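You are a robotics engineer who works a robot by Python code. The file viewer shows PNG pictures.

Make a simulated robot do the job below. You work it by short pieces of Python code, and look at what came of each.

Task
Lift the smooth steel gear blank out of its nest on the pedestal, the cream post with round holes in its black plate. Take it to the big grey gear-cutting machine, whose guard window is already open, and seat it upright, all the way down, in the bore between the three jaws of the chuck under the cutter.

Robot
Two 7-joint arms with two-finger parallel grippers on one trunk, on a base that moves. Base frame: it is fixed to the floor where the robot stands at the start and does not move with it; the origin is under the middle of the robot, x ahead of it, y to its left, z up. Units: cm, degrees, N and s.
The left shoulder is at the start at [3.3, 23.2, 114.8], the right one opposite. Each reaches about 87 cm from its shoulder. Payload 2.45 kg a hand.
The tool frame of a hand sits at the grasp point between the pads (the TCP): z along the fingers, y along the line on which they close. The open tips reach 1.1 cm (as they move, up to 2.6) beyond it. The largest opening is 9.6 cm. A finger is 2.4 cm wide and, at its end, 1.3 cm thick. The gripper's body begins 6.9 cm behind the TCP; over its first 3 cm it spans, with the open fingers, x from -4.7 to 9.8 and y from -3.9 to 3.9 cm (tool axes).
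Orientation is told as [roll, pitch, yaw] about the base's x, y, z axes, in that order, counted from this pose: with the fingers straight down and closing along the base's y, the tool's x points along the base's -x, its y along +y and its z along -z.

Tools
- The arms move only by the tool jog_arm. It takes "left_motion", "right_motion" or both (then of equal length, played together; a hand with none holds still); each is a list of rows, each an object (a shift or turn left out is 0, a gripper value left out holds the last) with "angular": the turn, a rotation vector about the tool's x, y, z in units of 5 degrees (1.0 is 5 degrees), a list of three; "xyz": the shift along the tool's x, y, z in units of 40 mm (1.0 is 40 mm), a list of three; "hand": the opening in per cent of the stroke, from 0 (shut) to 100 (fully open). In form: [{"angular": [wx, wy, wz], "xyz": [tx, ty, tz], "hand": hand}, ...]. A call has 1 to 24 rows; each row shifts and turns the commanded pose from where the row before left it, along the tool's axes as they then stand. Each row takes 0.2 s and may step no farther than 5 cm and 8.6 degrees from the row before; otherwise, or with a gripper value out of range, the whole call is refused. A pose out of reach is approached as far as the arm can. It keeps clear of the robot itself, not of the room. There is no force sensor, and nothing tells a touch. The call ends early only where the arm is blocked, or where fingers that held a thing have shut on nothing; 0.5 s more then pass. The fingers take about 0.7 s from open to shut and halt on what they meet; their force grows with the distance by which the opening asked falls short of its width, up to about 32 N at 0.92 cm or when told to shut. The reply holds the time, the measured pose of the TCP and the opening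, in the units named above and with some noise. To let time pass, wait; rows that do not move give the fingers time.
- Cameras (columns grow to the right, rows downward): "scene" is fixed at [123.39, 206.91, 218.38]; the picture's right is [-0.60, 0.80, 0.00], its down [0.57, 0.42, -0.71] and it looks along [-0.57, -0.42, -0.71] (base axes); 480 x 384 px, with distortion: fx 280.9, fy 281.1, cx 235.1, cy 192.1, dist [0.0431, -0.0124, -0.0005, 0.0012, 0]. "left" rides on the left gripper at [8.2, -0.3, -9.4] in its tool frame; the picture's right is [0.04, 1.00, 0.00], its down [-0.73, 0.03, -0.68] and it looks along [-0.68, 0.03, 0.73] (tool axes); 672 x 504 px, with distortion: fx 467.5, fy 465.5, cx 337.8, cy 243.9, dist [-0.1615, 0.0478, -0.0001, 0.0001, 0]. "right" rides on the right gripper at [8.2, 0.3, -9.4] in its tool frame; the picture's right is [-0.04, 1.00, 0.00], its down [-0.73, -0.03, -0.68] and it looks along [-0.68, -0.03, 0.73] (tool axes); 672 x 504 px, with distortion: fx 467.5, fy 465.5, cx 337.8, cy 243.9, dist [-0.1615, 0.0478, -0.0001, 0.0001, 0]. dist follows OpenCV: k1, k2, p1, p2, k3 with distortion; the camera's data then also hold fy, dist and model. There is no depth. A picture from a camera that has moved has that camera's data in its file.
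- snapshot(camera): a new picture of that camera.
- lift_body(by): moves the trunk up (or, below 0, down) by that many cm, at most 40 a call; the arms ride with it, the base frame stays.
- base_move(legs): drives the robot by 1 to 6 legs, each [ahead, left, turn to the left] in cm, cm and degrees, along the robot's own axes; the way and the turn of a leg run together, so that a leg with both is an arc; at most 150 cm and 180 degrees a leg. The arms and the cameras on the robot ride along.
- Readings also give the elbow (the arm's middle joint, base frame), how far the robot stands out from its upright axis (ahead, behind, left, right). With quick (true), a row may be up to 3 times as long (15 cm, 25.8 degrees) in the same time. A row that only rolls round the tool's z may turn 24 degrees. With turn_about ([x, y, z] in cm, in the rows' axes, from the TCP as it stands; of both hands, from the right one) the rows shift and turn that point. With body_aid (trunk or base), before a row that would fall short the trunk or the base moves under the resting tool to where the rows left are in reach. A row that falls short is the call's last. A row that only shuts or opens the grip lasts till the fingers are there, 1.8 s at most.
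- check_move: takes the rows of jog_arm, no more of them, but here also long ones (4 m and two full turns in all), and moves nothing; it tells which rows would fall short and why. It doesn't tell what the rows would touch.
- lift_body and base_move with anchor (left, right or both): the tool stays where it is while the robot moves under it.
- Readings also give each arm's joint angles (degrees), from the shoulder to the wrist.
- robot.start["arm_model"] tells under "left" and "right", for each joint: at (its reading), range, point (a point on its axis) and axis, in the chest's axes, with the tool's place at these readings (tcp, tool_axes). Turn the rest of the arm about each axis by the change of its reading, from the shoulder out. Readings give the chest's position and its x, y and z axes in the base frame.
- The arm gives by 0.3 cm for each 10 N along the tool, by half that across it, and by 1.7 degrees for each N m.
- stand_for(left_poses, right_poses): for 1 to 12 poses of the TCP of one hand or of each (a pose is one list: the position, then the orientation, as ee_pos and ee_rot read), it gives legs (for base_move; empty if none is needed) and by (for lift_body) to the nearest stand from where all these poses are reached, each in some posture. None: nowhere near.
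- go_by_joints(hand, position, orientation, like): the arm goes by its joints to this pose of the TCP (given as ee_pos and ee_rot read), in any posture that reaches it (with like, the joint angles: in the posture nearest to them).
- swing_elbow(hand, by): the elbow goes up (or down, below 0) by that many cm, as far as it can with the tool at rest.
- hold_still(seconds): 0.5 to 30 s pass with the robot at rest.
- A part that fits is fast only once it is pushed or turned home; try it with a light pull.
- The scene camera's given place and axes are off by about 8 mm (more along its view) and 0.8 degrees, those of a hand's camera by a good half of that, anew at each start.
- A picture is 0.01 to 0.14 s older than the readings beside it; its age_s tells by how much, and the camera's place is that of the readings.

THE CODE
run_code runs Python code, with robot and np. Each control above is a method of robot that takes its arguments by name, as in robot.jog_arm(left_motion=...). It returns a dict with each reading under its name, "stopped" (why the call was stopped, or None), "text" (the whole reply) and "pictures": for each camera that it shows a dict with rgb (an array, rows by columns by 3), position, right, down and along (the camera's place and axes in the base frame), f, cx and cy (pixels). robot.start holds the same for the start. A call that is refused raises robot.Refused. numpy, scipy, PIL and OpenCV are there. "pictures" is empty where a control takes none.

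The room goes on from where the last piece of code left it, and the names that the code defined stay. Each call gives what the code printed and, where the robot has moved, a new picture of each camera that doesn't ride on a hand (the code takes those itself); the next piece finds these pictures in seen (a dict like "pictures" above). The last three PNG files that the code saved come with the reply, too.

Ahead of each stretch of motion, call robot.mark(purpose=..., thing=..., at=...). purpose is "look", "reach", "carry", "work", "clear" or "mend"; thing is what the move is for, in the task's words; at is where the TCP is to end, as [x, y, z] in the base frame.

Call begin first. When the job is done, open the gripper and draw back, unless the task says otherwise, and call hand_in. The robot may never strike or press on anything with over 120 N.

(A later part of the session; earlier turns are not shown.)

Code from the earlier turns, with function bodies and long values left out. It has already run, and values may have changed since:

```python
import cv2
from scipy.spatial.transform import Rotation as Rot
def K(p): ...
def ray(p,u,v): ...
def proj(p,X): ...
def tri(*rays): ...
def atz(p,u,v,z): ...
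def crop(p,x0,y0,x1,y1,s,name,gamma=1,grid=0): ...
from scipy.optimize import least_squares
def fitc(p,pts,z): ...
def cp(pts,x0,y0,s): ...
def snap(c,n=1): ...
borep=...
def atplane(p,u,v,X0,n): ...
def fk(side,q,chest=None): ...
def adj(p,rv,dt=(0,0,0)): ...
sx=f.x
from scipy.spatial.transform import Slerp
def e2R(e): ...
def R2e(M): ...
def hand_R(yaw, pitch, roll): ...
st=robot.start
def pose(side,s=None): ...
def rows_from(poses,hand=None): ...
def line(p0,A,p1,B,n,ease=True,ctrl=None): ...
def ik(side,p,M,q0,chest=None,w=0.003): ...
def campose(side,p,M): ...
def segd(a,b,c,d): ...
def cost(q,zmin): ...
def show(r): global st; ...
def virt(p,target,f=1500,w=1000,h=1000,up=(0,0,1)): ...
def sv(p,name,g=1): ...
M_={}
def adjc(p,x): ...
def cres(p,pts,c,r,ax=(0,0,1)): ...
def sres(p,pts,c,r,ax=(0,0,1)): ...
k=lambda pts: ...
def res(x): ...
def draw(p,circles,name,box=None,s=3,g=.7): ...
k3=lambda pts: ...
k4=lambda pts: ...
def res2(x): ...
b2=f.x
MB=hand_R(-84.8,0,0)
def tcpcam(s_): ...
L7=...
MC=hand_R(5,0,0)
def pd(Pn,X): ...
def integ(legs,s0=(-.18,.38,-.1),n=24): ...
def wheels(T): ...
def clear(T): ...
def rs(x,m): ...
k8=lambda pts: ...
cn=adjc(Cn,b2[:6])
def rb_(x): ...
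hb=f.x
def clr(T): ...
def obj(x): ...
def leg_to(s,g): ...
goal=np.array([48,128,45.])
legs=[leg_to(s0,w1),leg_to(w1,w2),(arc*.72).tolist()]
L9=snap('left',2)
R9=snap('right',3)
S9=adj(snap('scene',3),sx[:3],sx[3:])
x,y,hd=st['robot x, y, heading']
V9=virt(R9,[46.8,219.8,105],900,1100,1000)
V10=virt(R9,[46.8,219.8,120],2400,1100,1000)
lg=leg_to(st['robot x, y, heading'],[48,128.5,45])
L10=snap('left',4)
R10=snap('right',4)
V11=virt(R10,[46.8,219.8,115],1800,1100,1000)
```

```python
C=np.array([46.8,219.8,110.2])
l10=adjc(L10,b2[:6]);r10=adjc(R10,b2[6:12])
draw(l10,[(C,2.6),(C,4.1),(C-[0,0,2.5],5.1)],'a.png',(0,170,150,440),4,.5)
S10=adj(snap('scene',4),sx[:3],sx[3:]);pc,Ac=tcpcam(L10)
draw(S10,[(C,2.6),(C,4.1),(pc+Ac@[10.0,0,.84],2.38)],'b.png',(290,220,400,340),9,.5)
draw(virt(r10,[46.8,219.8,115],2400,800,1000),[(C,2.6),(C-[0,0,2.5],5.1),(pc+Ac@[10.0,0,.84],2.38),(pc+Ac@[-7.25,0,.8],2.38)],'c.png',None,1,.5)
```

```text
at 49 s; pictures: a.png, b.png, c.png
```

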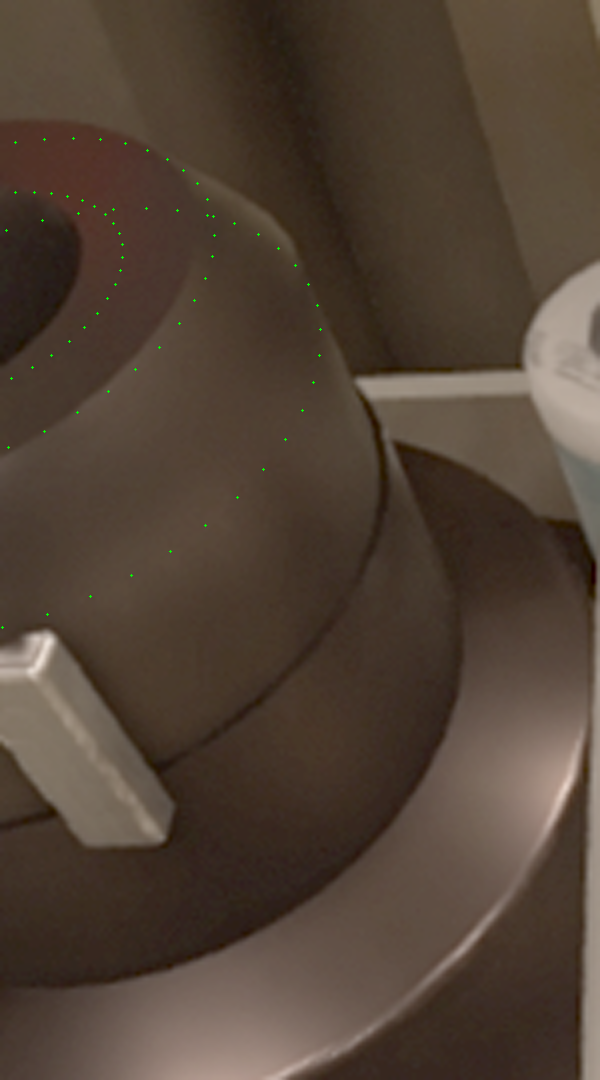

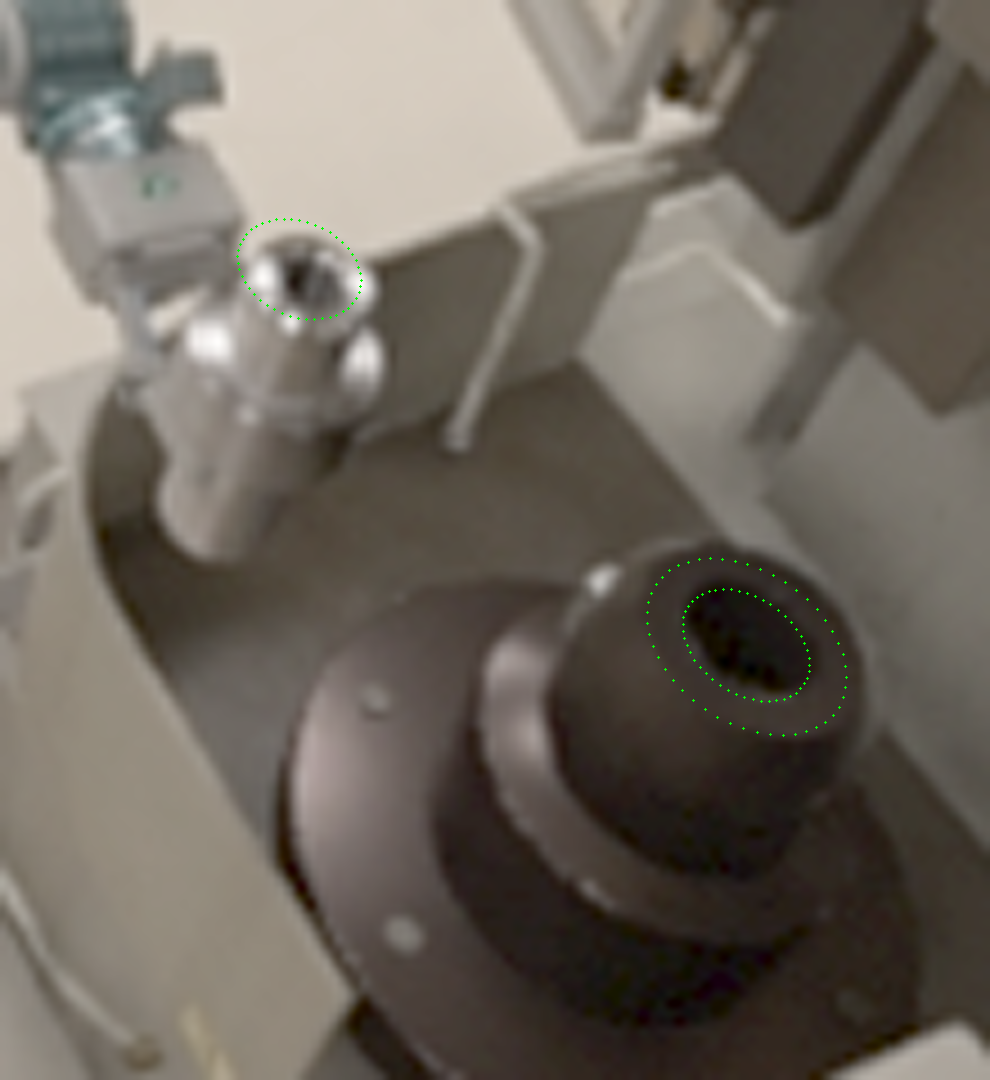

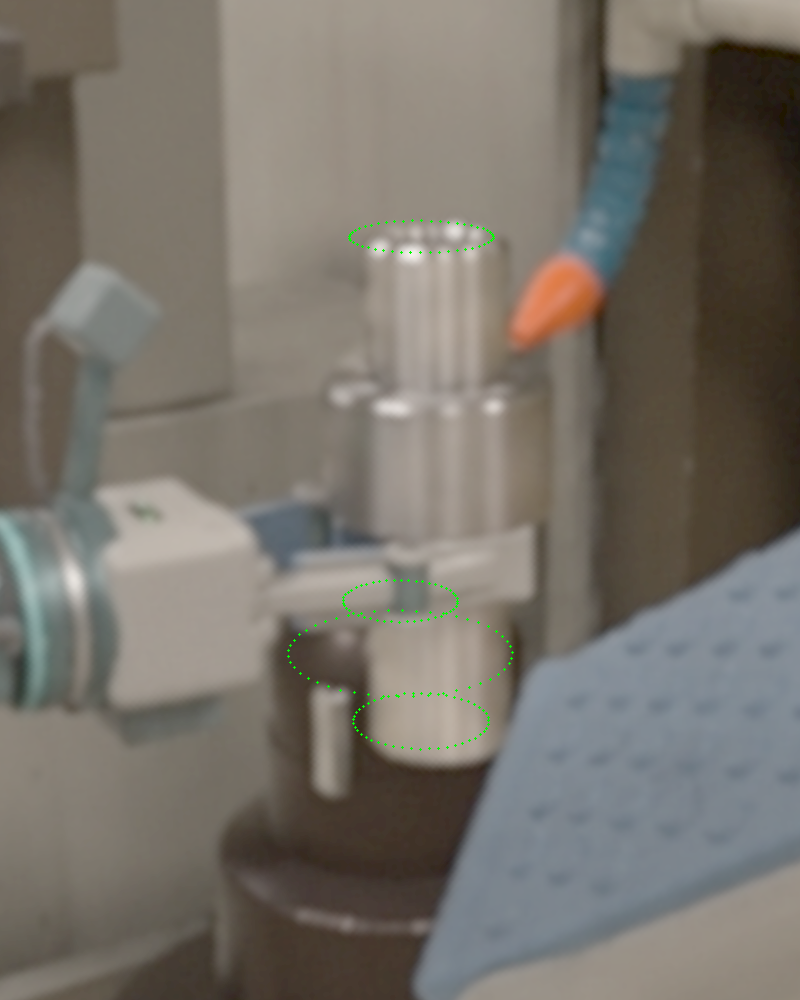

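```python
ka=lambda pts:cp(pts,0,170,4);kb=lambda pts:cp(pts,290,220,9)
c_bore=ka([(3,195),(35,193),(68,212),(82,250),(72,290),(42,330),(3,364)])
c_top=ka([(3,122),(50,119),(110,128),(160,157),(196,240),(175,305),(120,375),(60,422),(3,457)])
c_gro=ka([(360,392),(382,440),(385,500),(362,575),(315,645),(245,712),(165,768),(50,813),(3,826)])
c_base=ka([(462,640),(450,725),(405,805),(330,885),(240,945),(140,978),(50,987)])
c_fl=ka([(588,700),(570,785),(520,885),(440,975),(350,1043),(290,1073)])
s_base=kb([(550,715),(562,775),(600,830),(660,868),(720,878)])
tb=pc+Ac@[10.1,0,.84]
def rc(x):
    cx,cy,zt,rb,rt,zg,rn,zb,rf=x[:9];s=adj(S10,x[9:12]);l=adj(l10,x[12:15])
    return np.r_[cres(l,c_bore,[cx,cy,zt],rb),cres(l,c_top,[cx,cy,zt],rt),cres(l,c_gro,[cx,cy,zg],rn),cres(l,c_base,[cx,cy,zb],rn),cres(l,c_fl,[cx,cy,zb],rf),
      cres(s,borep,[cx,cy,zt],rb)*1.5,cres(s,s_base,[cx,cy,zb],rn)*1.5,(proj(s,tb)[0]-kb([(310,281)])[0])*3,x[9:12]/np.radians(.4),x[12:15]/np.radians(.15)]
f=least_squares(rc,[46.5,220,110.2,2.5,4.2,104.5,5.5,100,8,0,0,0,0,0,0],x_scale=[1]*9+[.01]*6);cx_=f.x;print(f.x[:9].round(2),np.degrees(f.x[9:]).round(2),np.sqrt(np.mean(f.fun**2)))
C=f.x[:3].copy();MI=hand_R(72,0,0)
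HOV=C-MI@[0,0,.8+.2]+[0,0,7.5+1.9]
path=line(pc,Ac,HOV,MI,14,ctrl=[*(HOV[:2]*.75+pc[:2]*.25+[-.5,-1]),122.4])
q=np.array(st['left_joint angles'])
for p,M in path[::3]+[path[-1],(HOV-[0,0,8],MI)]:
    q,e=ik('left',p,M,q,st);J=fk('left',q,st)[2];print(p.round(1),J[5].round(),J[3].round(),q.round(),round(e,2))
rr=rows_from(path)
print(robot.check_move(left_motion=rr+[dict(xyz=[-1,0,0])]*2)['text'])
```

```text
[ 46.15 219.23 110.84   2.73   4.57 104.81   5.86  99.63   8.73] [-0.25  0.17  0.19 -0.05 -0.05 -0.01] 0.6565905996327918
[ 56.5 197.5 122.4] [ 43. 182. 122.] [ 32. 161. 101.] [  12.   15.   22.  122. -153.   49.   -8.] 0.0
[ 53.8 202.1 122.3] [ 42. 185. 122.] [ 32. 163. 102.] [  15.   19.   25.  116. -152.   47.   -9.] 0.0
[ 50.6 208.1 122. ] [ 40. 190. 122.] [ 31. 166. 103.] [  19.   22.   27.  106. -152.   42.  -10.] 0.0
[ 47.9 213.4 121.4] [ 39. 195. 121.] [ 32. 168. 105.] [  23.   24.   28.   95. -155.   37.  -11.] 0.0
[ 46.3 217.  120.6] [ 39. 198. 121.] [ 33. 170. 106.] [  28.   24.   28.   87. -159.   33.  -12.] 0.0
[ 45.8 218.3 120.2] [ 39. 199. 120.] [ 34. 170. 107.] [  30.   24.   29.   84. -161.   31.  -12.] 0.0
[ 45.8 218.3 112.2] [ 39. 199. 112.] [ 33. 168. 105.] [  24.   24.   27.   77. -157.   19.  -13.] 0.0
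every row is in reach
at 49 s; pictures: scene
```

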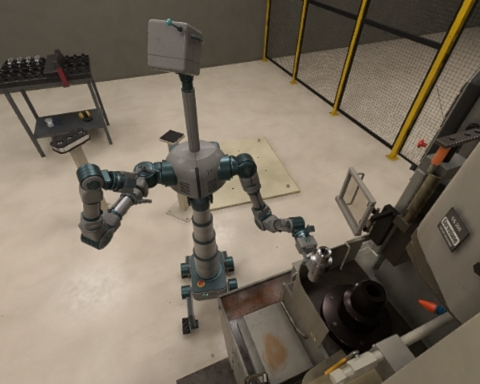

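```python
A7=tcpcam(L7)[1]
Acmd=Rot.from_euler('z',45.2,degrees=True).as_matrix()@MB@A7.T@MC   # commanded orientation now
print(Acmd.round(3))
def rows_cmd(path,Acmd):
    out=[]
    for (p0,A),(p1,B) in zip(path[:-1],path[1:]):
        N=(B@A.T)@Acmd
        out.append(dict(xyz=(Acmd.T@(p1-p0)/4).tolist(),angular=(Rot.from_matrix(Acmd.T@N).as_rotvec(degrees=True)/5).tolist()));Acmd=N
    return out,Acmd
rr,Acmd=rows_cmd(path,Acmd)
robot.mark(purpose='carry',thing='gear blank',at=HOV.round(2).tolist())
show(robot.jog_arm(left_motion=rr))
L11=snap('left',6);R11=snap('right',4);S11=snap('scene',4)
pc,Ac=tcpcam(L11);print(pc,Ac.round(4),HOV)
crop(L11,190,270,470,470,4,'a.png',.5,20)
sv(virt(adjc(R11,b2[6:12]),[46.2,219.2,117],2400,900,1000),'b.png',.5)
crop(S11,320,210,430,330,9,'c.png',.5,10)
```

```text
[[-0.013  0.77   0.638]
 [ 0.003 -0.638  0.77 ]
 [ 1.     0.012  0.005]]
stopped: None
clock: 51.8
left_ee_pos: [46.08, 218.24, 119.49]
left_ee_rot: [0.9, 89.3, -107.3]
left_width: 4.71
left_joint angles: [29.2, 23.1, 29.5, 84.8, -160.9, 32.1, -13.0]
left_elbow: [34.32, 169.07, 106.77]
right_ee_pos: [79.91, 136.52, 147.52]
right_ee_rot: [47.9, -25.0, 93.6]
right_width: 9.58
right_joint angles: [78.7, 31.0, -9.3, 108.2, -39.3, 112.0, -131.2]
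right_elbow: [98.91, 122.56, 129.68]
left joints allow a turn about the tool's z of: [170.0, -270.0]
trunk travel left (down, up): [-49.2, 7.5]
robot x, y, heading: [47.9, 128.85, 45.1]
stands out: [66.1, 30.4, 68.8, 47.3]
chest position: [48.12, 129.93, 132.43]
chest axes: [[0.7044, 0.7098, -0.0101], [-0.7098, 0.7043, -0.0056], [0.0031, 0.0111, 0.9999]]
[ 45.82712103 218.31039034 119.68289223] [[ 0.0039  0.9504  0.3111]
 [ 0.0085 -0.3111  0.9503]
 [ 1.     -0.0011 -0.0093]] [ 45.84355411 218.28086985 120.24375216]
at 52 s; pictures: scene, a.png, b.png, c.png
```

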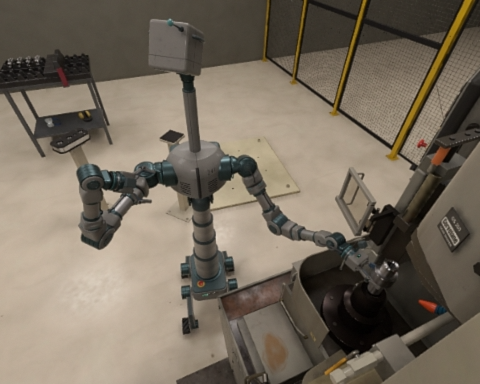

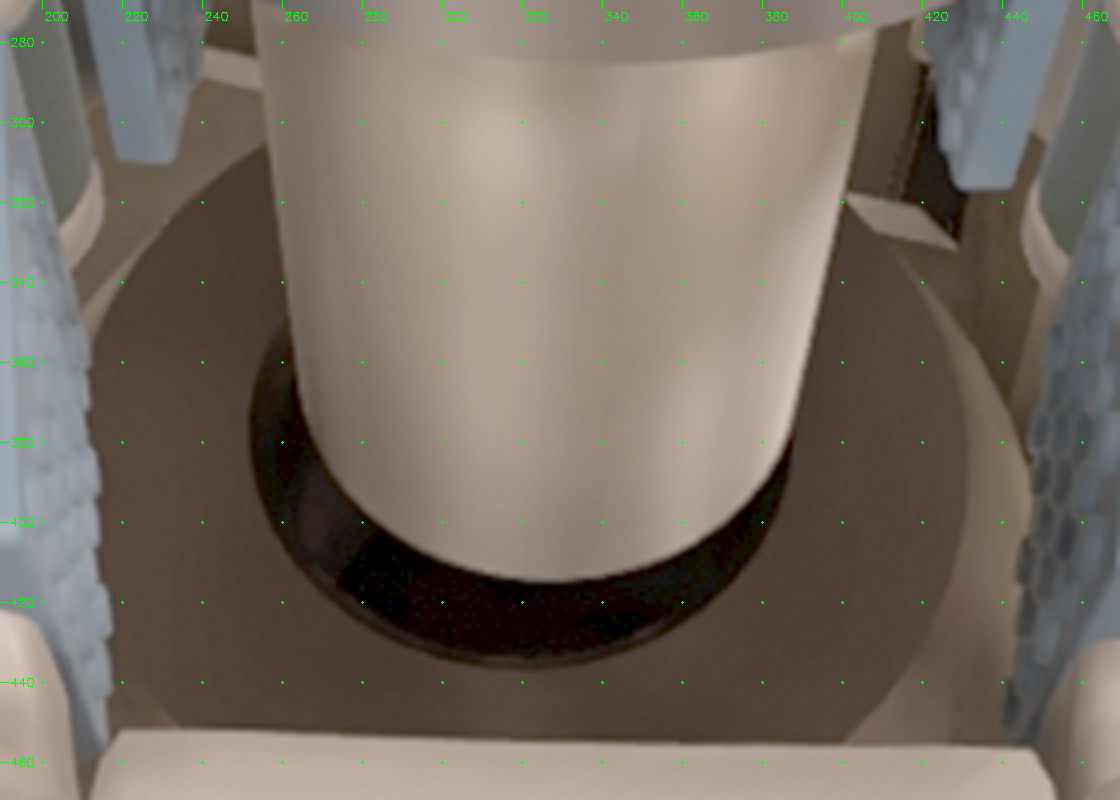

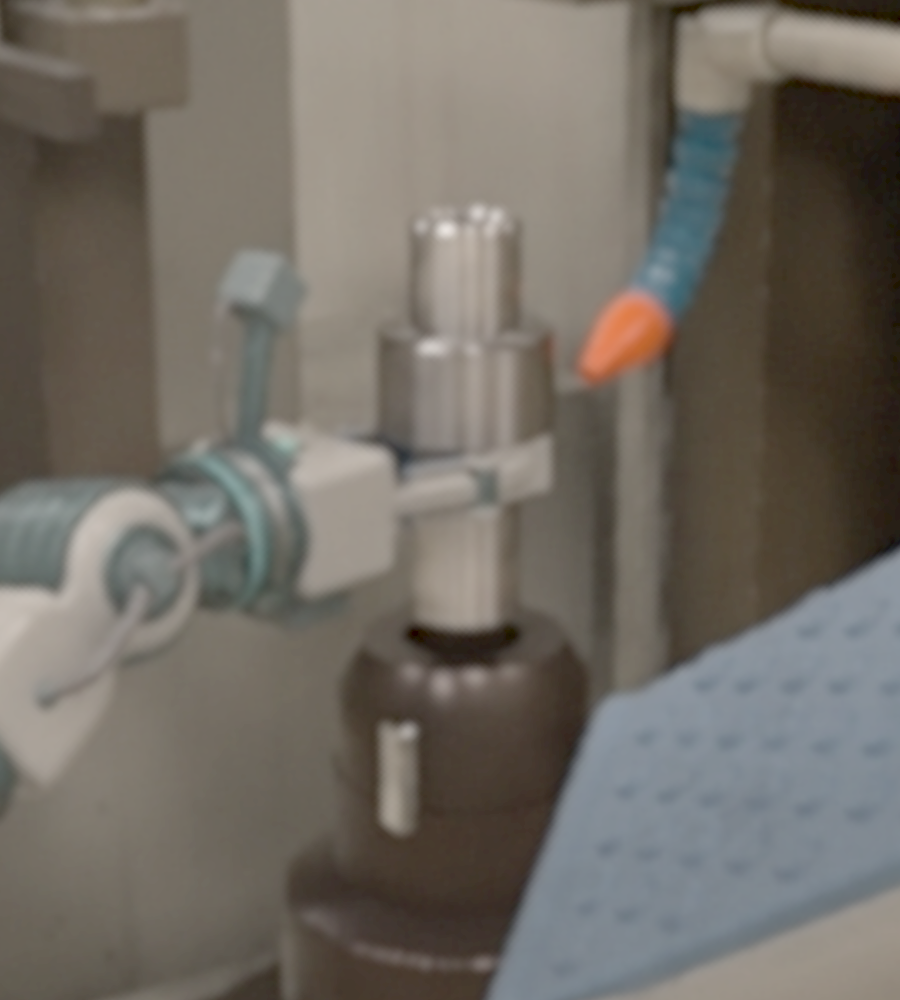

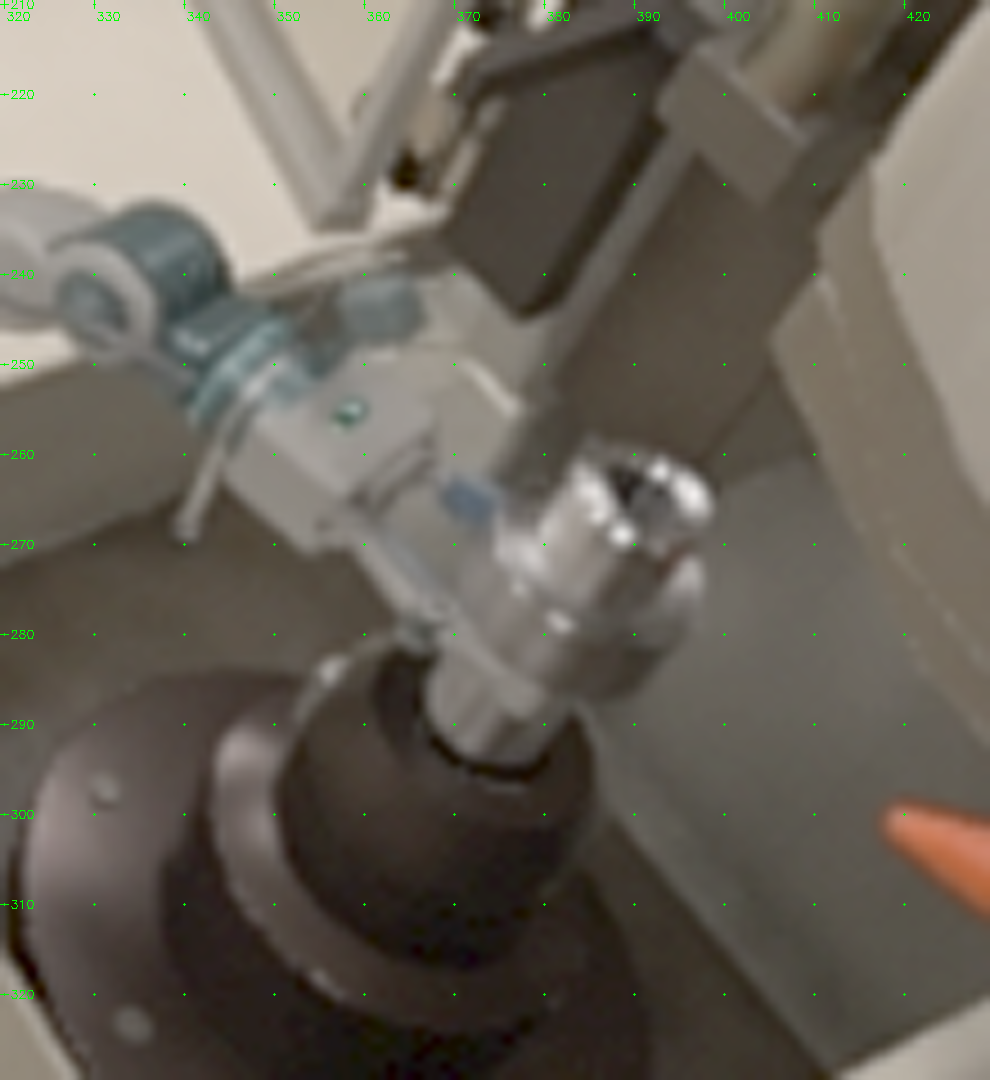

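```python
kc=lambda pts:cp(pts,190,270,4)
d_bore=kc([(285,315),(258,370),(249,430),(258,500),(290,565),(345,622),(430,659),(520,670),(610,657),(690,618),(750,560),(783,500),(793,450)])
d_top=kc([(262,146),(205,185),(150,245),(100,325),(850,212),(905,268),(948,350),(968,450),(960,550),(922,650),(860,730),(170,718)])
e_end=kc([(318,452),(350,505),(410,552),(480,576),(550,583),(630,572),(700,542),(755,495),(785,450)])
l11=adjc(L11,b2[:6])
def rc2(x):
    cx,cy,zt,rb,rt=x[:5];l=adj(l11,x[15:18])
    return np.r_[rc(x[:15]),cres(l,d_bore,[cx,cy,zt],rb),cres(l,d_top,[cx,cy,zt],rt),x[15:18]/np.radians(.03)]
f=least_squares(rc2,np.r_[cx_,0,0,0],x_scale=[1]*9+[.01]*9);print(f.x[:9].round(2),np.degrees(f.x[9:]).round(2),np.sqrt(np.mean(f.fun**2)))
C=f.x[:3].copy()
print('end residual',cres(cn,e_end,[hb[6],hb[0]+hb[6]*hb[2],hb[1]+hb[6]*hb[3]],hb[7],[1,hb[2],hb[3]]).round(1))
E=pc+Ac@[hb[6],hb[0]+hb[6]*hb[2],hb[1]+hb[6]*hb[3]];print('end',E,'offset in tool',MI.T@(C-E))
for z in [110.4,110.8,111.2]: 
    c_,_=fitc(l11,d_bore,z);print(z,c_,(MI.T@(np.r_[c_[:2],z]-E)).round(2))
s11=adj(adj(S11,sx[:3],sx[3:]),f.x[9:12])
draw(s11,[(C,f.x[3]),(E,2.38),(pc+Ac@[10,0,.84],2.38)],'c.png',(350,250,410,310),16,.5)
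draw(virt(adjc(R11,b2[6:12]),[46.2,219.2,112],5000,900,700),[(C,f.x[3]),(E,2.38),(C,f.x[4])],'b.png',None,1,.5)
```

```text
[ 45.92 219.39 110.73   2.81   4.64 104.7    5.95  99.52   8.84] [-0.13  0.2   0.28 -0.06  0.1   0.18 -0.   -0.   -0.  ] 0.648577609449077
end residual [-0.6 -1.8 -2.  -1.1 -0.6 -0.4 -0.5 -0.5 -0.7]
end [ 46.06472762 218.99391084 112.42537871] offset in tool [-1.69286532 -0.26341074  0.33087042]
110.4 [ 45.97 219.58   2.86] [-2.03 -0.27  0.53]
110.8 [ 45.9  219.35   2.8 ] [-1.63 -0.27  0.29]
111.2 [ 45.82 219.12   2.73] [-1.23 -0.27  0.04]
at 52 s; pictures: c.png, b.png
```

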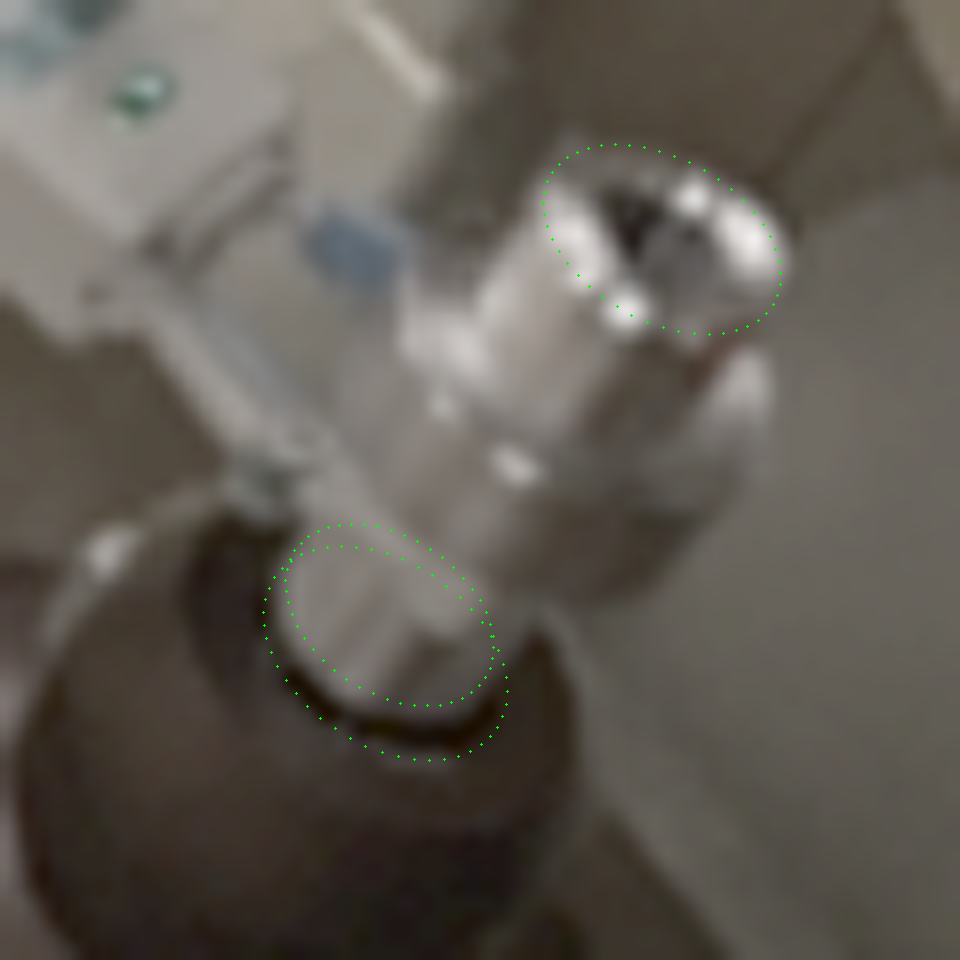

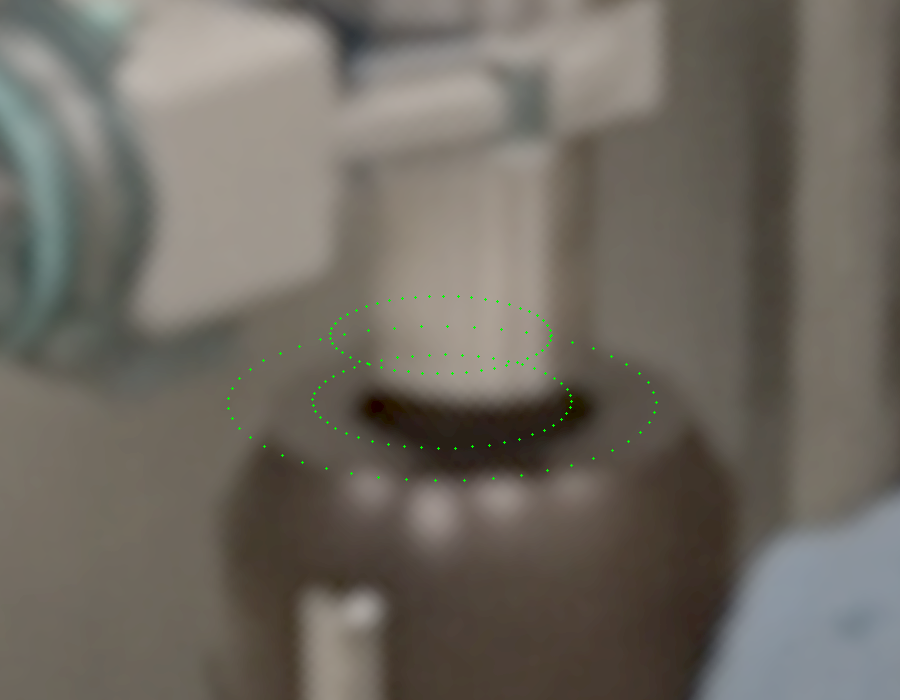

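```python
MI2=hand_R(71.9,0.15,0)
sh=MI@[0,-.27,.14];sl=Slerp([0,1],Rot.from_matrix([Ac,MI2]))
path=[(pc+sh*u-[0,0,z],sl(u).as_matrix()) for u,z in zip([0,.6,1,1,1,1,1,1],[0,.2,.55,1.05,1.65,2.25,2.8,3.2])]
rr,Acmd=rows_cmd(path,Acmd)
robot.mark(purpose='carry',thing='gear blank',at=[45.7,218.5,112.4])
show(robot.jog_arm(left_motion=rr))
L12=snap('left',8);R12=snap('right',4)
pc,Ac=tcpcam(L12);print(pc,Ac.round(4),path[-1][0])
crop(L12,190,270,470,470,4,'a.png',.45,20)
sv(virt(adjc(R12,b2[6:12]),[46.2,219.2,115],3500,900,1000),'b.png',.5);sv(L12,'left.png',.7)
```

```text
stopped: None
clock: 53.5
left_ee_pos: [45.83, 218.49, 116.36]
left_ee_rot: [-55.8, 89.9, -163.9]
left_width: 4.71
left_joint angles: [26.7, 23.4, 28.9, 81.5, -158.1, 26.3, -14.5]
left_elbow: [33.84, 168.61, 106.39]
right_ee_pos: [79.9, 136.53, 147.52]
right_ee_rot: [47.9, -25.0, 93.6]
right_width: 9.58
right_joint angles: [78.7, 31.0, -9.3, 108.2, -39.3, 112.0, -131.2]
right_elbow: [98.91, 122.56, 129.68]
left joints allow a turn about the tool's z of: [170.0, -290.0]
trunk travel left (down, up): [-49.2, 7.5]
robot x, y, heading: [47.9, 128.85, 45.1]
stands out: [66.1, 30.4, 69.2, 47.3]
chest position: [48.11, 129.93, 132.43]
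chest axes: [[0.7044, 0.7098, -0.01], [-0.7098, 0.7044, -0.0056], [0.003, 0.0111, 0.9999]]
[ 45.74238239 218.57748809 116.34577382] [[ 0.0034  0.9503  0.3112]
 [ 0.0015 -0.3112  0.9503]
 [ 1.     -0.0028 -0.0025]] [ 45.61359815 218.52697284 116.48289223]
at 53 s; pictures: scene, a.png, b.png, left.png
```

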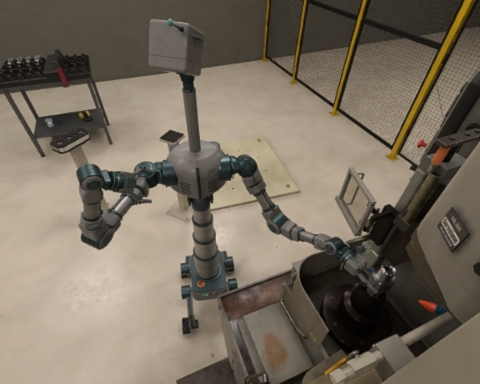

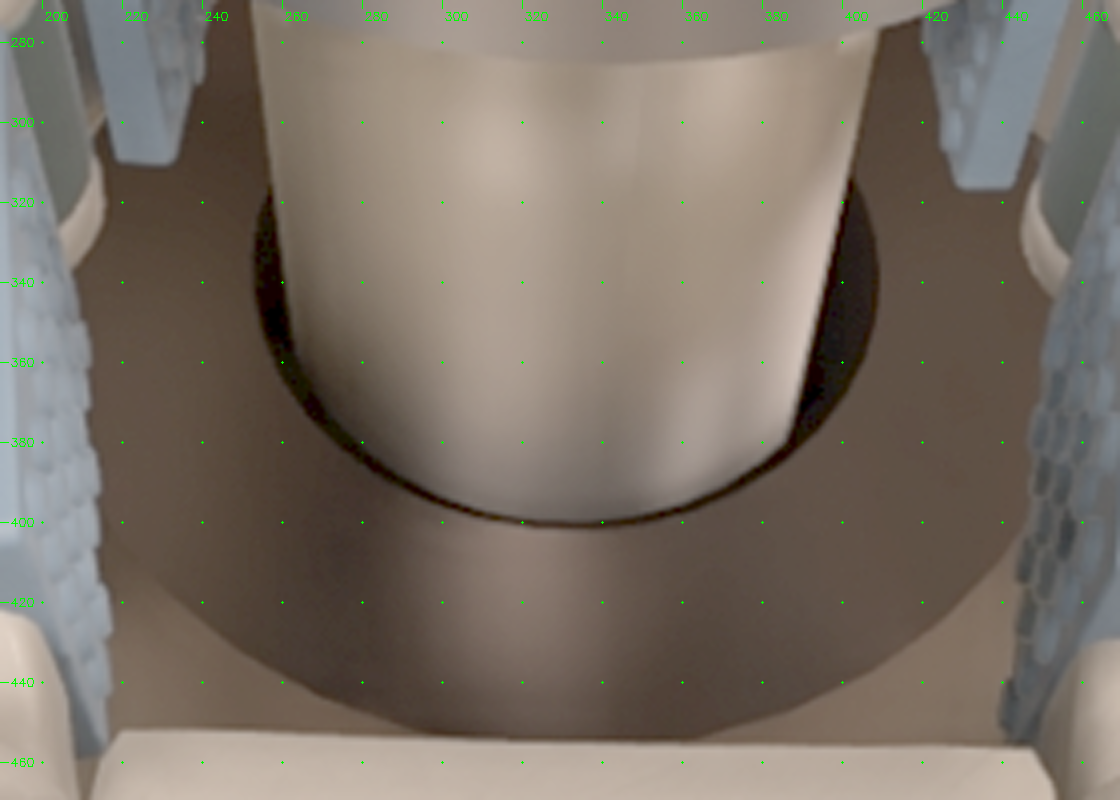

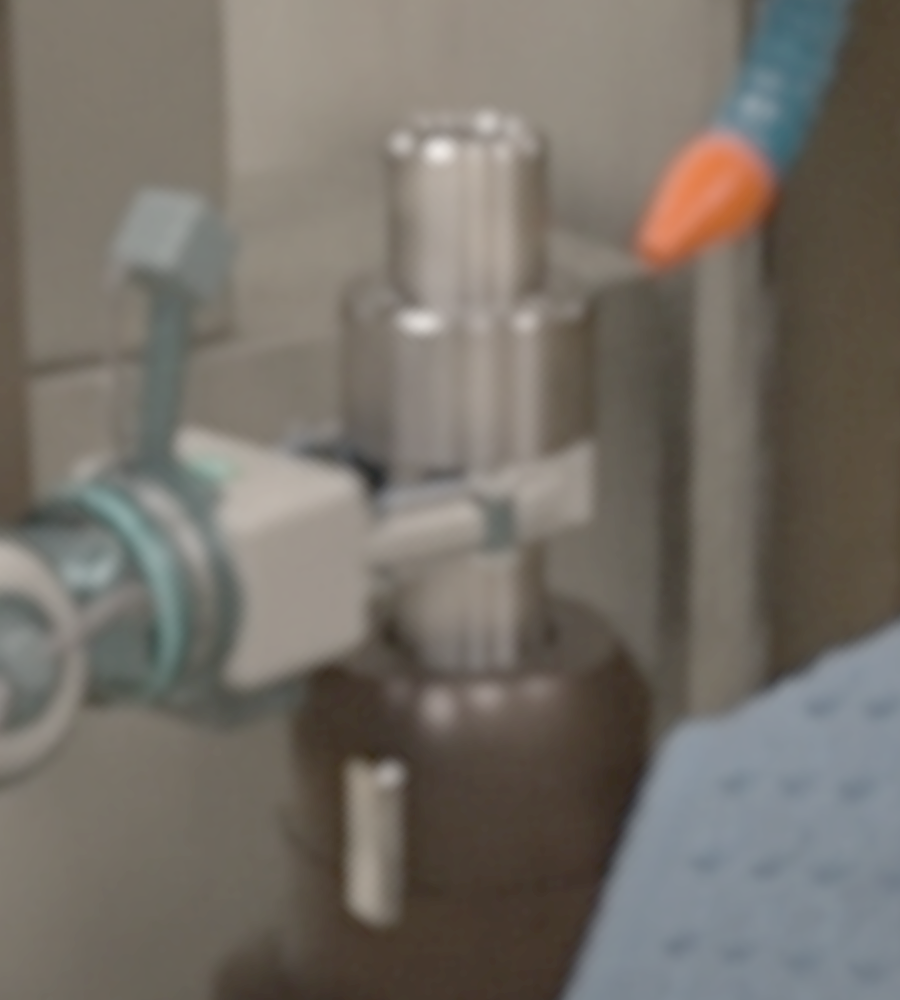

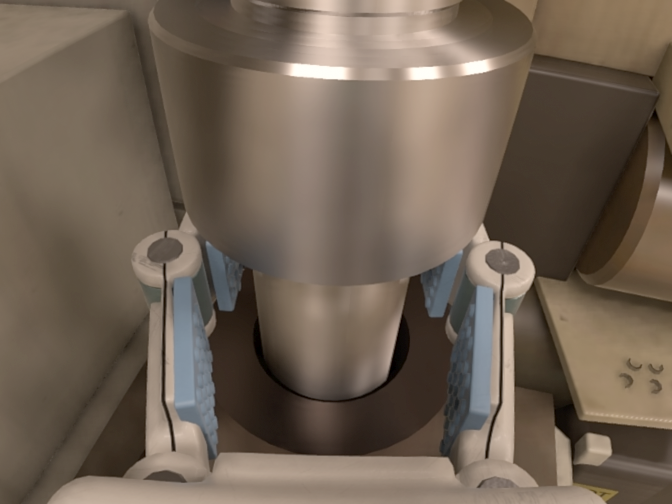

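```python
g_bore=kc([(270,192),(255,240),(255,305),(280,380),(330,442),(400,490),(490,521),(580,529),(670,518),(750,484),(820,425),(865,350),(880,285),(870,220),(853,182)])
g_top=kc([(160,585),(240,652),(330,702),(420,731),(720,735),(820,700),(910,640),(990,560)])
l12=adjc(L12,b2[:6])
def rc3(x):
    cx,cy,zt,rb,rt=x[:5];l=adj(l12,x[18:21])
    return np.r_[rc2(x[:18]),cres(l,g_bore,[cx,cy,zt],rb),cres(l,g_top,[cx,cy,zt],rt),x[18:21]/np.radians(.03)]
f3=least_squares(rc3,np.r_[f.x,0,0,0],x_scale=[1]*9+[.01]*12);print(f3.x[:9].round(2),np.degrees(f3.x[9:]).round(2),np.sqrt(np.mean(f3.fun**2)))
f4=least_squares(lambda x:np.r_[cres(l12,g_bore,x[:3],x[3]),cres(l12,g_top,x[:3],x[4]),cres(l11,d_bore,x[:3],x[3]),cres(l11,d_top,x[:3],x[4])],f3.x[:5]);print(f4.x.round(2),np.sqrt(np.mean(f4.fun**2)))
C=f3.x[:3].copy()
E=pc+Ac@[hb[6],hb[0]+hb[6]*hb[2],hb[1]+hb[6]*hb[3]];print('end',E,'offset in tool',MI.T@(C-E),MI.T@(f4.x[:3]-E))
g=lambda p:cv2.cvtColor(p['rgb'],cv2.COLOR_RGB2GRAY).astype(float)
for p in (L11,L12):
    a=g(p);print([ (np.abs(np.diff(a[v-1:v+2,u0:u0+14].mean(0)))**2@(np.arange(13)+u0+.5)/(np.abs(np.diff(a[v-1:v+2,u0:u0+14].mean(0)))**2).sum()).round(2) for v,u0 in [(300,249),(300,398),(100,156),(100,514)]])
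```

```text
[ 46.01 219.34 110.77   2.8    4.61 104.75   5.93  99.57   8.81] [-0.18  0.19  0.24 -0.05  0.04  0.09 -0.05 -0.12 -0.07  0.03  0.09  0.07] 1.0669103994041766
[ 46.   219.34 110.79   2.81   4.61] 1.8969333908911514
end [ 45.98374247 219.31150195 109.09331709] offset in tool [1.6808994  0.01365346 0.03114138] [1.70097281 0.00514663 0.02640077]
[np.float64(256.3), np.float64(404.04), np.float64(162.33), np.float64(519.88)]
[np.float64(255.93), np.float64(404.02), np.float64(162.29), np.float64(519.82)]
at 53 s; pictures: none, as the robot has not moved
```

```python
Vk=virt(adjc(R12,b2[6:12]),[46.2,219.2,115],3500,900,1000)
Kp,e=tri(ray(l10,7.5,338),ray(Vk,375-28,775-8));print('key',Kp,e,np.linalg.norm((Kp-C)[:2]))
if np.linalg.norm((Kp-C)[:2])<7.3:
    path=[(pc-[0,0,z],Ac) for z in [0,.35,.85,1.4,1.95,2.45,2.9,3.3,3.6,3.8,3.9]]
    rr,Acmd=rows_cmd(path,Acmd)
    robot.mark(purpose='carry',thing='gear blank',at=[45.8,218.5,112.45])
    show(robot.jog_arm(left_motion=rr))
    L13=snap('left',6);R13=snap('right',4)
    pc,Ac=tcpcam(L13);print(pc,Ac.round(4),path[-1][0])
    sv(virt(adjc(R13,b2[6:12]),[46.2,219.2,115],3500,900,1000),'b.png',.5);sv(L13,'left.png',.6)
```

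```text
key [ 45.85 212.63 108.71] [0.05, 0.05] 6.708722191689119
stopped: None
clock: 55.8
left_ee_pos: [45.76, 218.39, 112.47]
left_ee_rot: [-84.6, 89.9, 167.4]
left_width: 4.71
left_joint angles: [25.4, 20.7, 31.0, 78.1, -151.9, 21.5, -23.4]
left_elbow: [34.49, 167.29, 105.05]
right_ee_pos: [79.9, 136.52, 147.52]
right_ee_rot: [47.9, -25.0, 93.6]
right_width: 9.58
right_joint angles: [78.6, 31.0, -9.3, 108.2, -39.3, 112.0, -131.2]
right_elbow: [98.93, 122.7, 129.54]
left joints allow a turn about the tool's z of: [170.0, -300.0]
trunk travel left (down, up): [-49.2, 7.5]
robot x, y, heading: [47.9, 128.85, 45.1]
stands out: [66.0, 30.4, 69.0, 47.3]
chest position: [48.1, 129.92, 132.43]
chest axes: [[0.7044, 0.7098, -0.0099], [-0.7098, 0.7043, -0.0056], [0.003, 0.011, 0.9999]]
[ 45.57408413 218.35074269 112.60380805] [[ 0.0023  0.9502  0.3115]
 [ 0.001  -0.3115  0.9502]
 [ 1.     -0.0019 -0.0017]] [ 45.74238239 218.57748809 112.44577382]
at 56 s; pictures: scene, b.png, left.png
```

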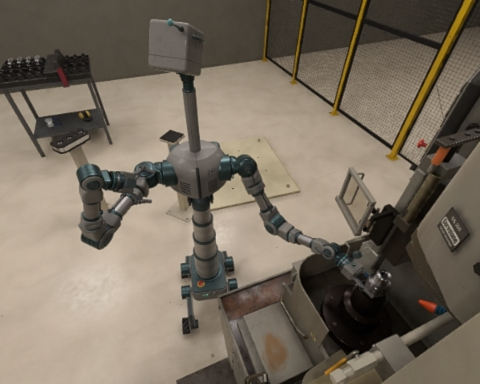

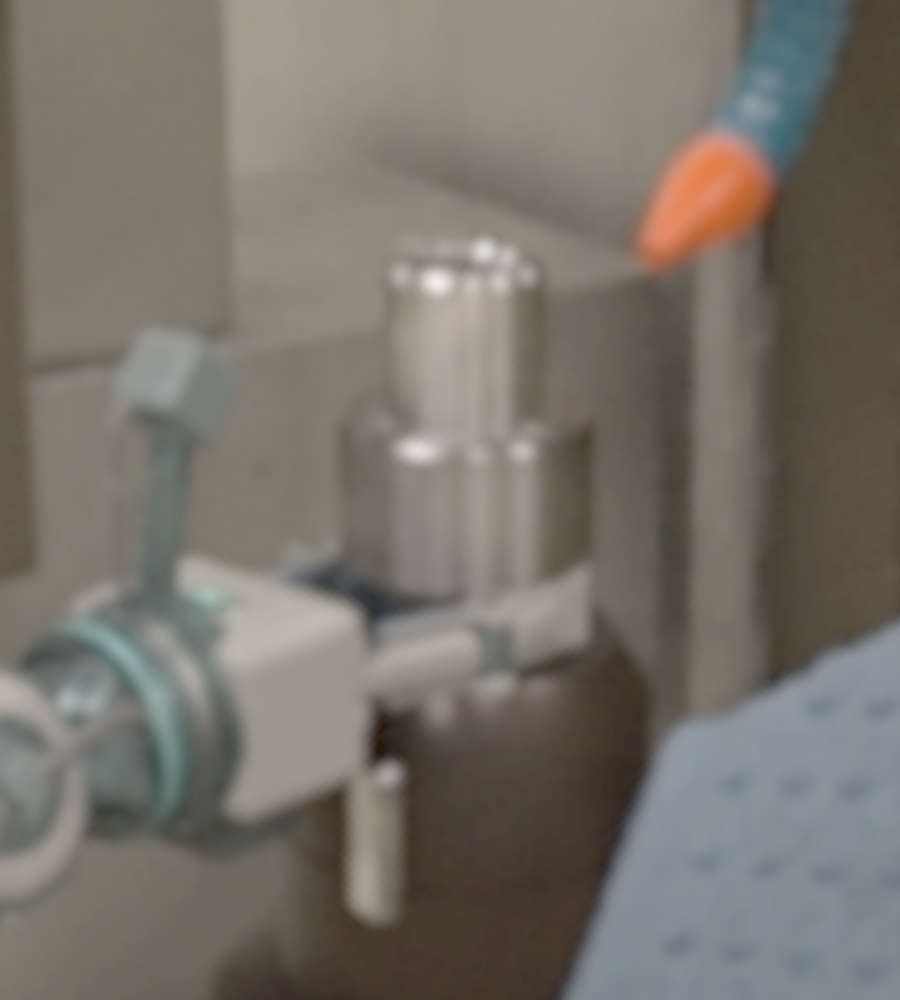

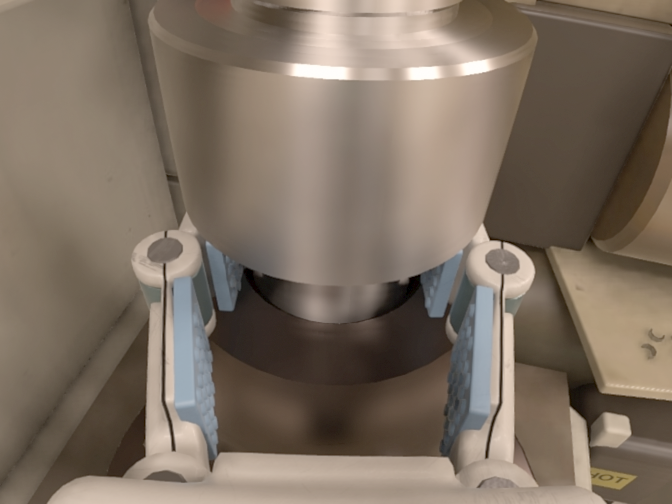

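```python
l13=adjc(L13,b2[:6])
draw(l13,[(C,2.8),(C,4.61)],'a.png',(190,240,480,420),4,.5)
path=[(pc+MI@[0,.05,.13]*u-[0,0,.55*u],Ac) for u in [0,.4,.75,1]]
rr,Acmd=rows_cmd(path,Acmd)
robot.mark(purpose='carry',thing='gear blank',at=[45.85,218.5,111.95])
show(robot.jog_arm(left_motion=rr))
L14=snap('left',6);R14=snap('right',4)
pc,Ac=tcpcam(L14);print(pc,Ac.round(4),path[-1][0])
sv(virt(adjc(R14,b2[6:12]),[46.2,219.2,115],3500,900,1000),'b.png',.5);sv(L14,'left.png',.6)
```

```text
stopped: None
clock: 56.5
left_ee_pos: [45.7, 218.53, 112.29]
left_ee_rot: [-145.3, 89.8, 106.6]
left_width: 4.71
left_joint angles: [25.5, 21.1, 30.6, 77.2, -151.3, 20.7, -23.6]
left_elbow: [34.34, 167.4, 105.21]
right_ee_pos: [79.86, 136.4, 147.48]
right_ee_rot: [47.8, -24.9, 93.6]
right_width: 9.58
right_joint angles: [78.6, 31.0, -9.4, 108.2, -39.3, 112.0, -131.2]
right_elbow: [99.24, 122.76, 129.51]
left joints allow a turn about the tool's z of: [170.0, -300.0]
trunk travel left (down, up): [-49.2, 7.5]
robot x, y, heading: [47.91, 128.86, 45.1]
stands out: [66.0, 30.4, 69.1, 47.3]
chest position: [48.17, 129.85, 132.35]
chest axes: [[0.7044, 0.7098, -0.0092], [-0.7098, 0.7043, -0.0051], [0.0029, 0.0101, 0.9999]]
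[ 45.72030612 218.50033095 112.46425127] [[ 9.000e-04  9.508e-01  3.099e-01]
 [-1.900e-03 -3.099e-01  9.508e-01]
 [ 1.000e+00 -1.500e-03  1.600e-03]] [ 45.66180916 218.45892918 112.05380805]
at 57 s; pictures: scene, a.png, b.png, left.png
```

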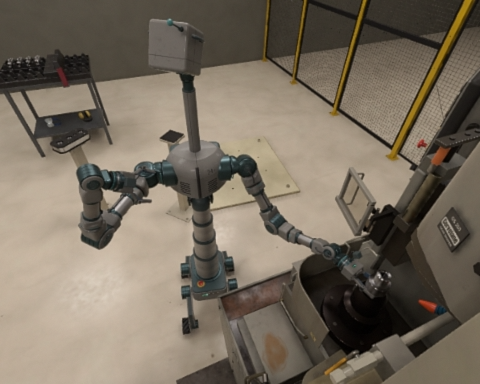

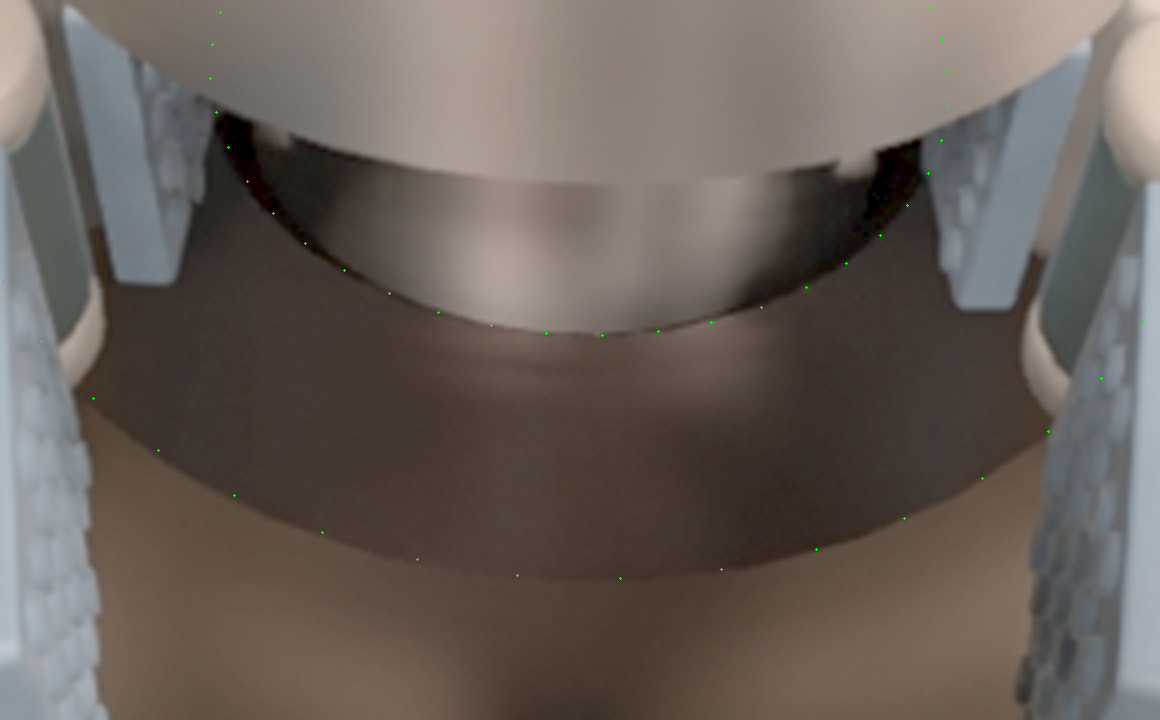

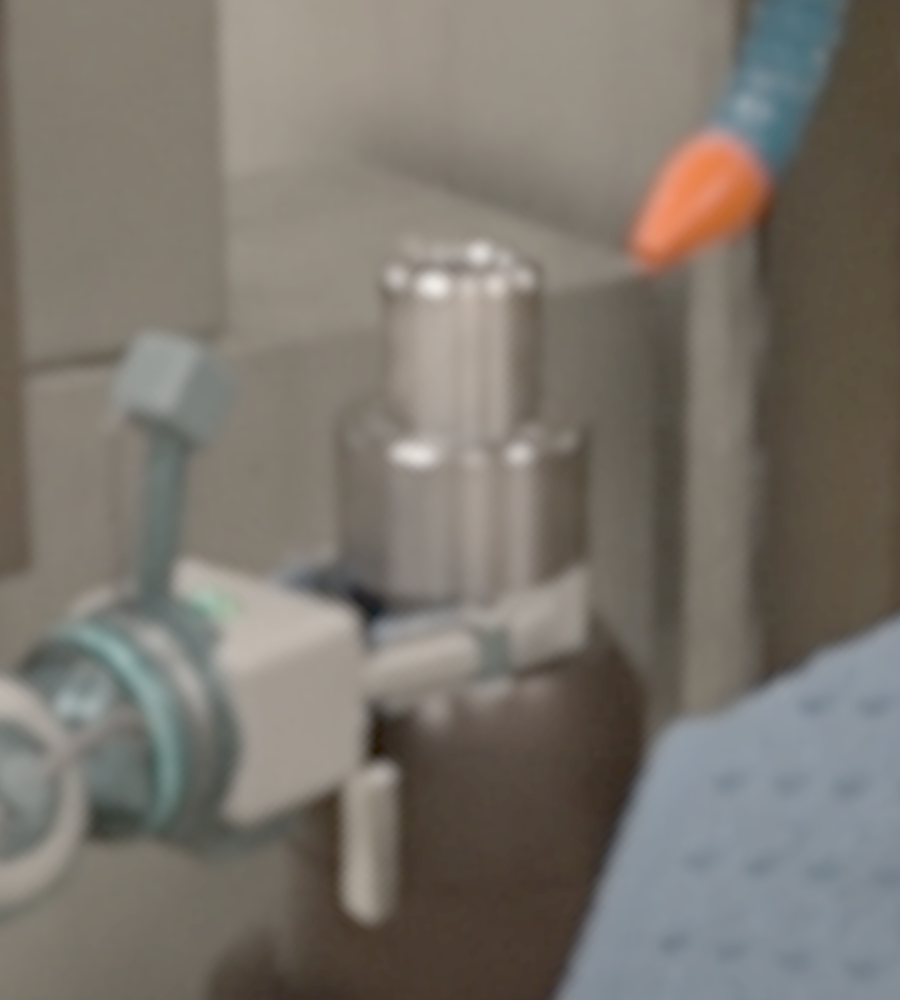

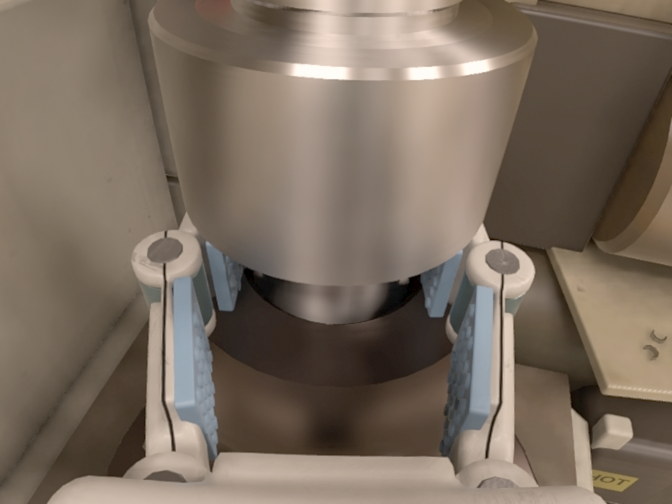

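```python
robot.mark(purpose='clear',thing='gear blank',at=[45.7,218.5,112.5])
show(robot.jog_arm(left_motion=[dict(hand=100)]))
L15=snap('left',6);R15=snap('right',4)
pc,Ac=tcpcam(L15);print(pc,Ac.round(4))
sv(virt(adjc(R15,b2[6:12]),[46.2,219.2,115],3500,900,1000),'b.png',.5);sv(L15,'left.png',.6)
```

```text
stopped: None
clock: 58.4
left_ee_pos: [45.91, 218.49, 112.16]
left_ee_rot: [-159.0, 89.3, 92.8]
left_width: 9.55
left_joint angles: [25.6, 22.3, 29.3, 74.7, -149.5, 18.5, -24.1]
left_elbow: [33.79, 167.92, 105.33]
right_ee_pos: [79.95, 136.22, 147.52]
right_ee_rot: [47.9, -25.2, 93.5]
right_width: 9.58
right_joint angles: [78.8, 30.6, -9.9, 107.9, -39.9, 112.0, -131.4]
right_elbow: [98.75, 122.72, 129.51]
left joints allow a turn about the tool's z of: [170.0, -300.0]
trunk travel left (down, up): [-49.2, 7.5]
robot x, y, heading: [47.9, 128.85, 45.1]
stands out: [66.0, 30.4, 70.6, 47.6]
chest position: [48.19, 129.23, 132.42]
chest axes: [[0.7044, 0.7098, -0.0062], [-0.7098, 0.7044, -0.001], [0.0037, 0.005, 1.0]]
[ 45.77052177 218.38756603 112.3375601 ] [[-6.000e-04  9.494e-01  3.140e-01]
 [-1.190e-02 -3.139e-01  9.494e-01]
 [ 9.999e-01 -3.200e-03  1.150e-02]]
at 58 s; pictures: scene, b.png, left.png
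```

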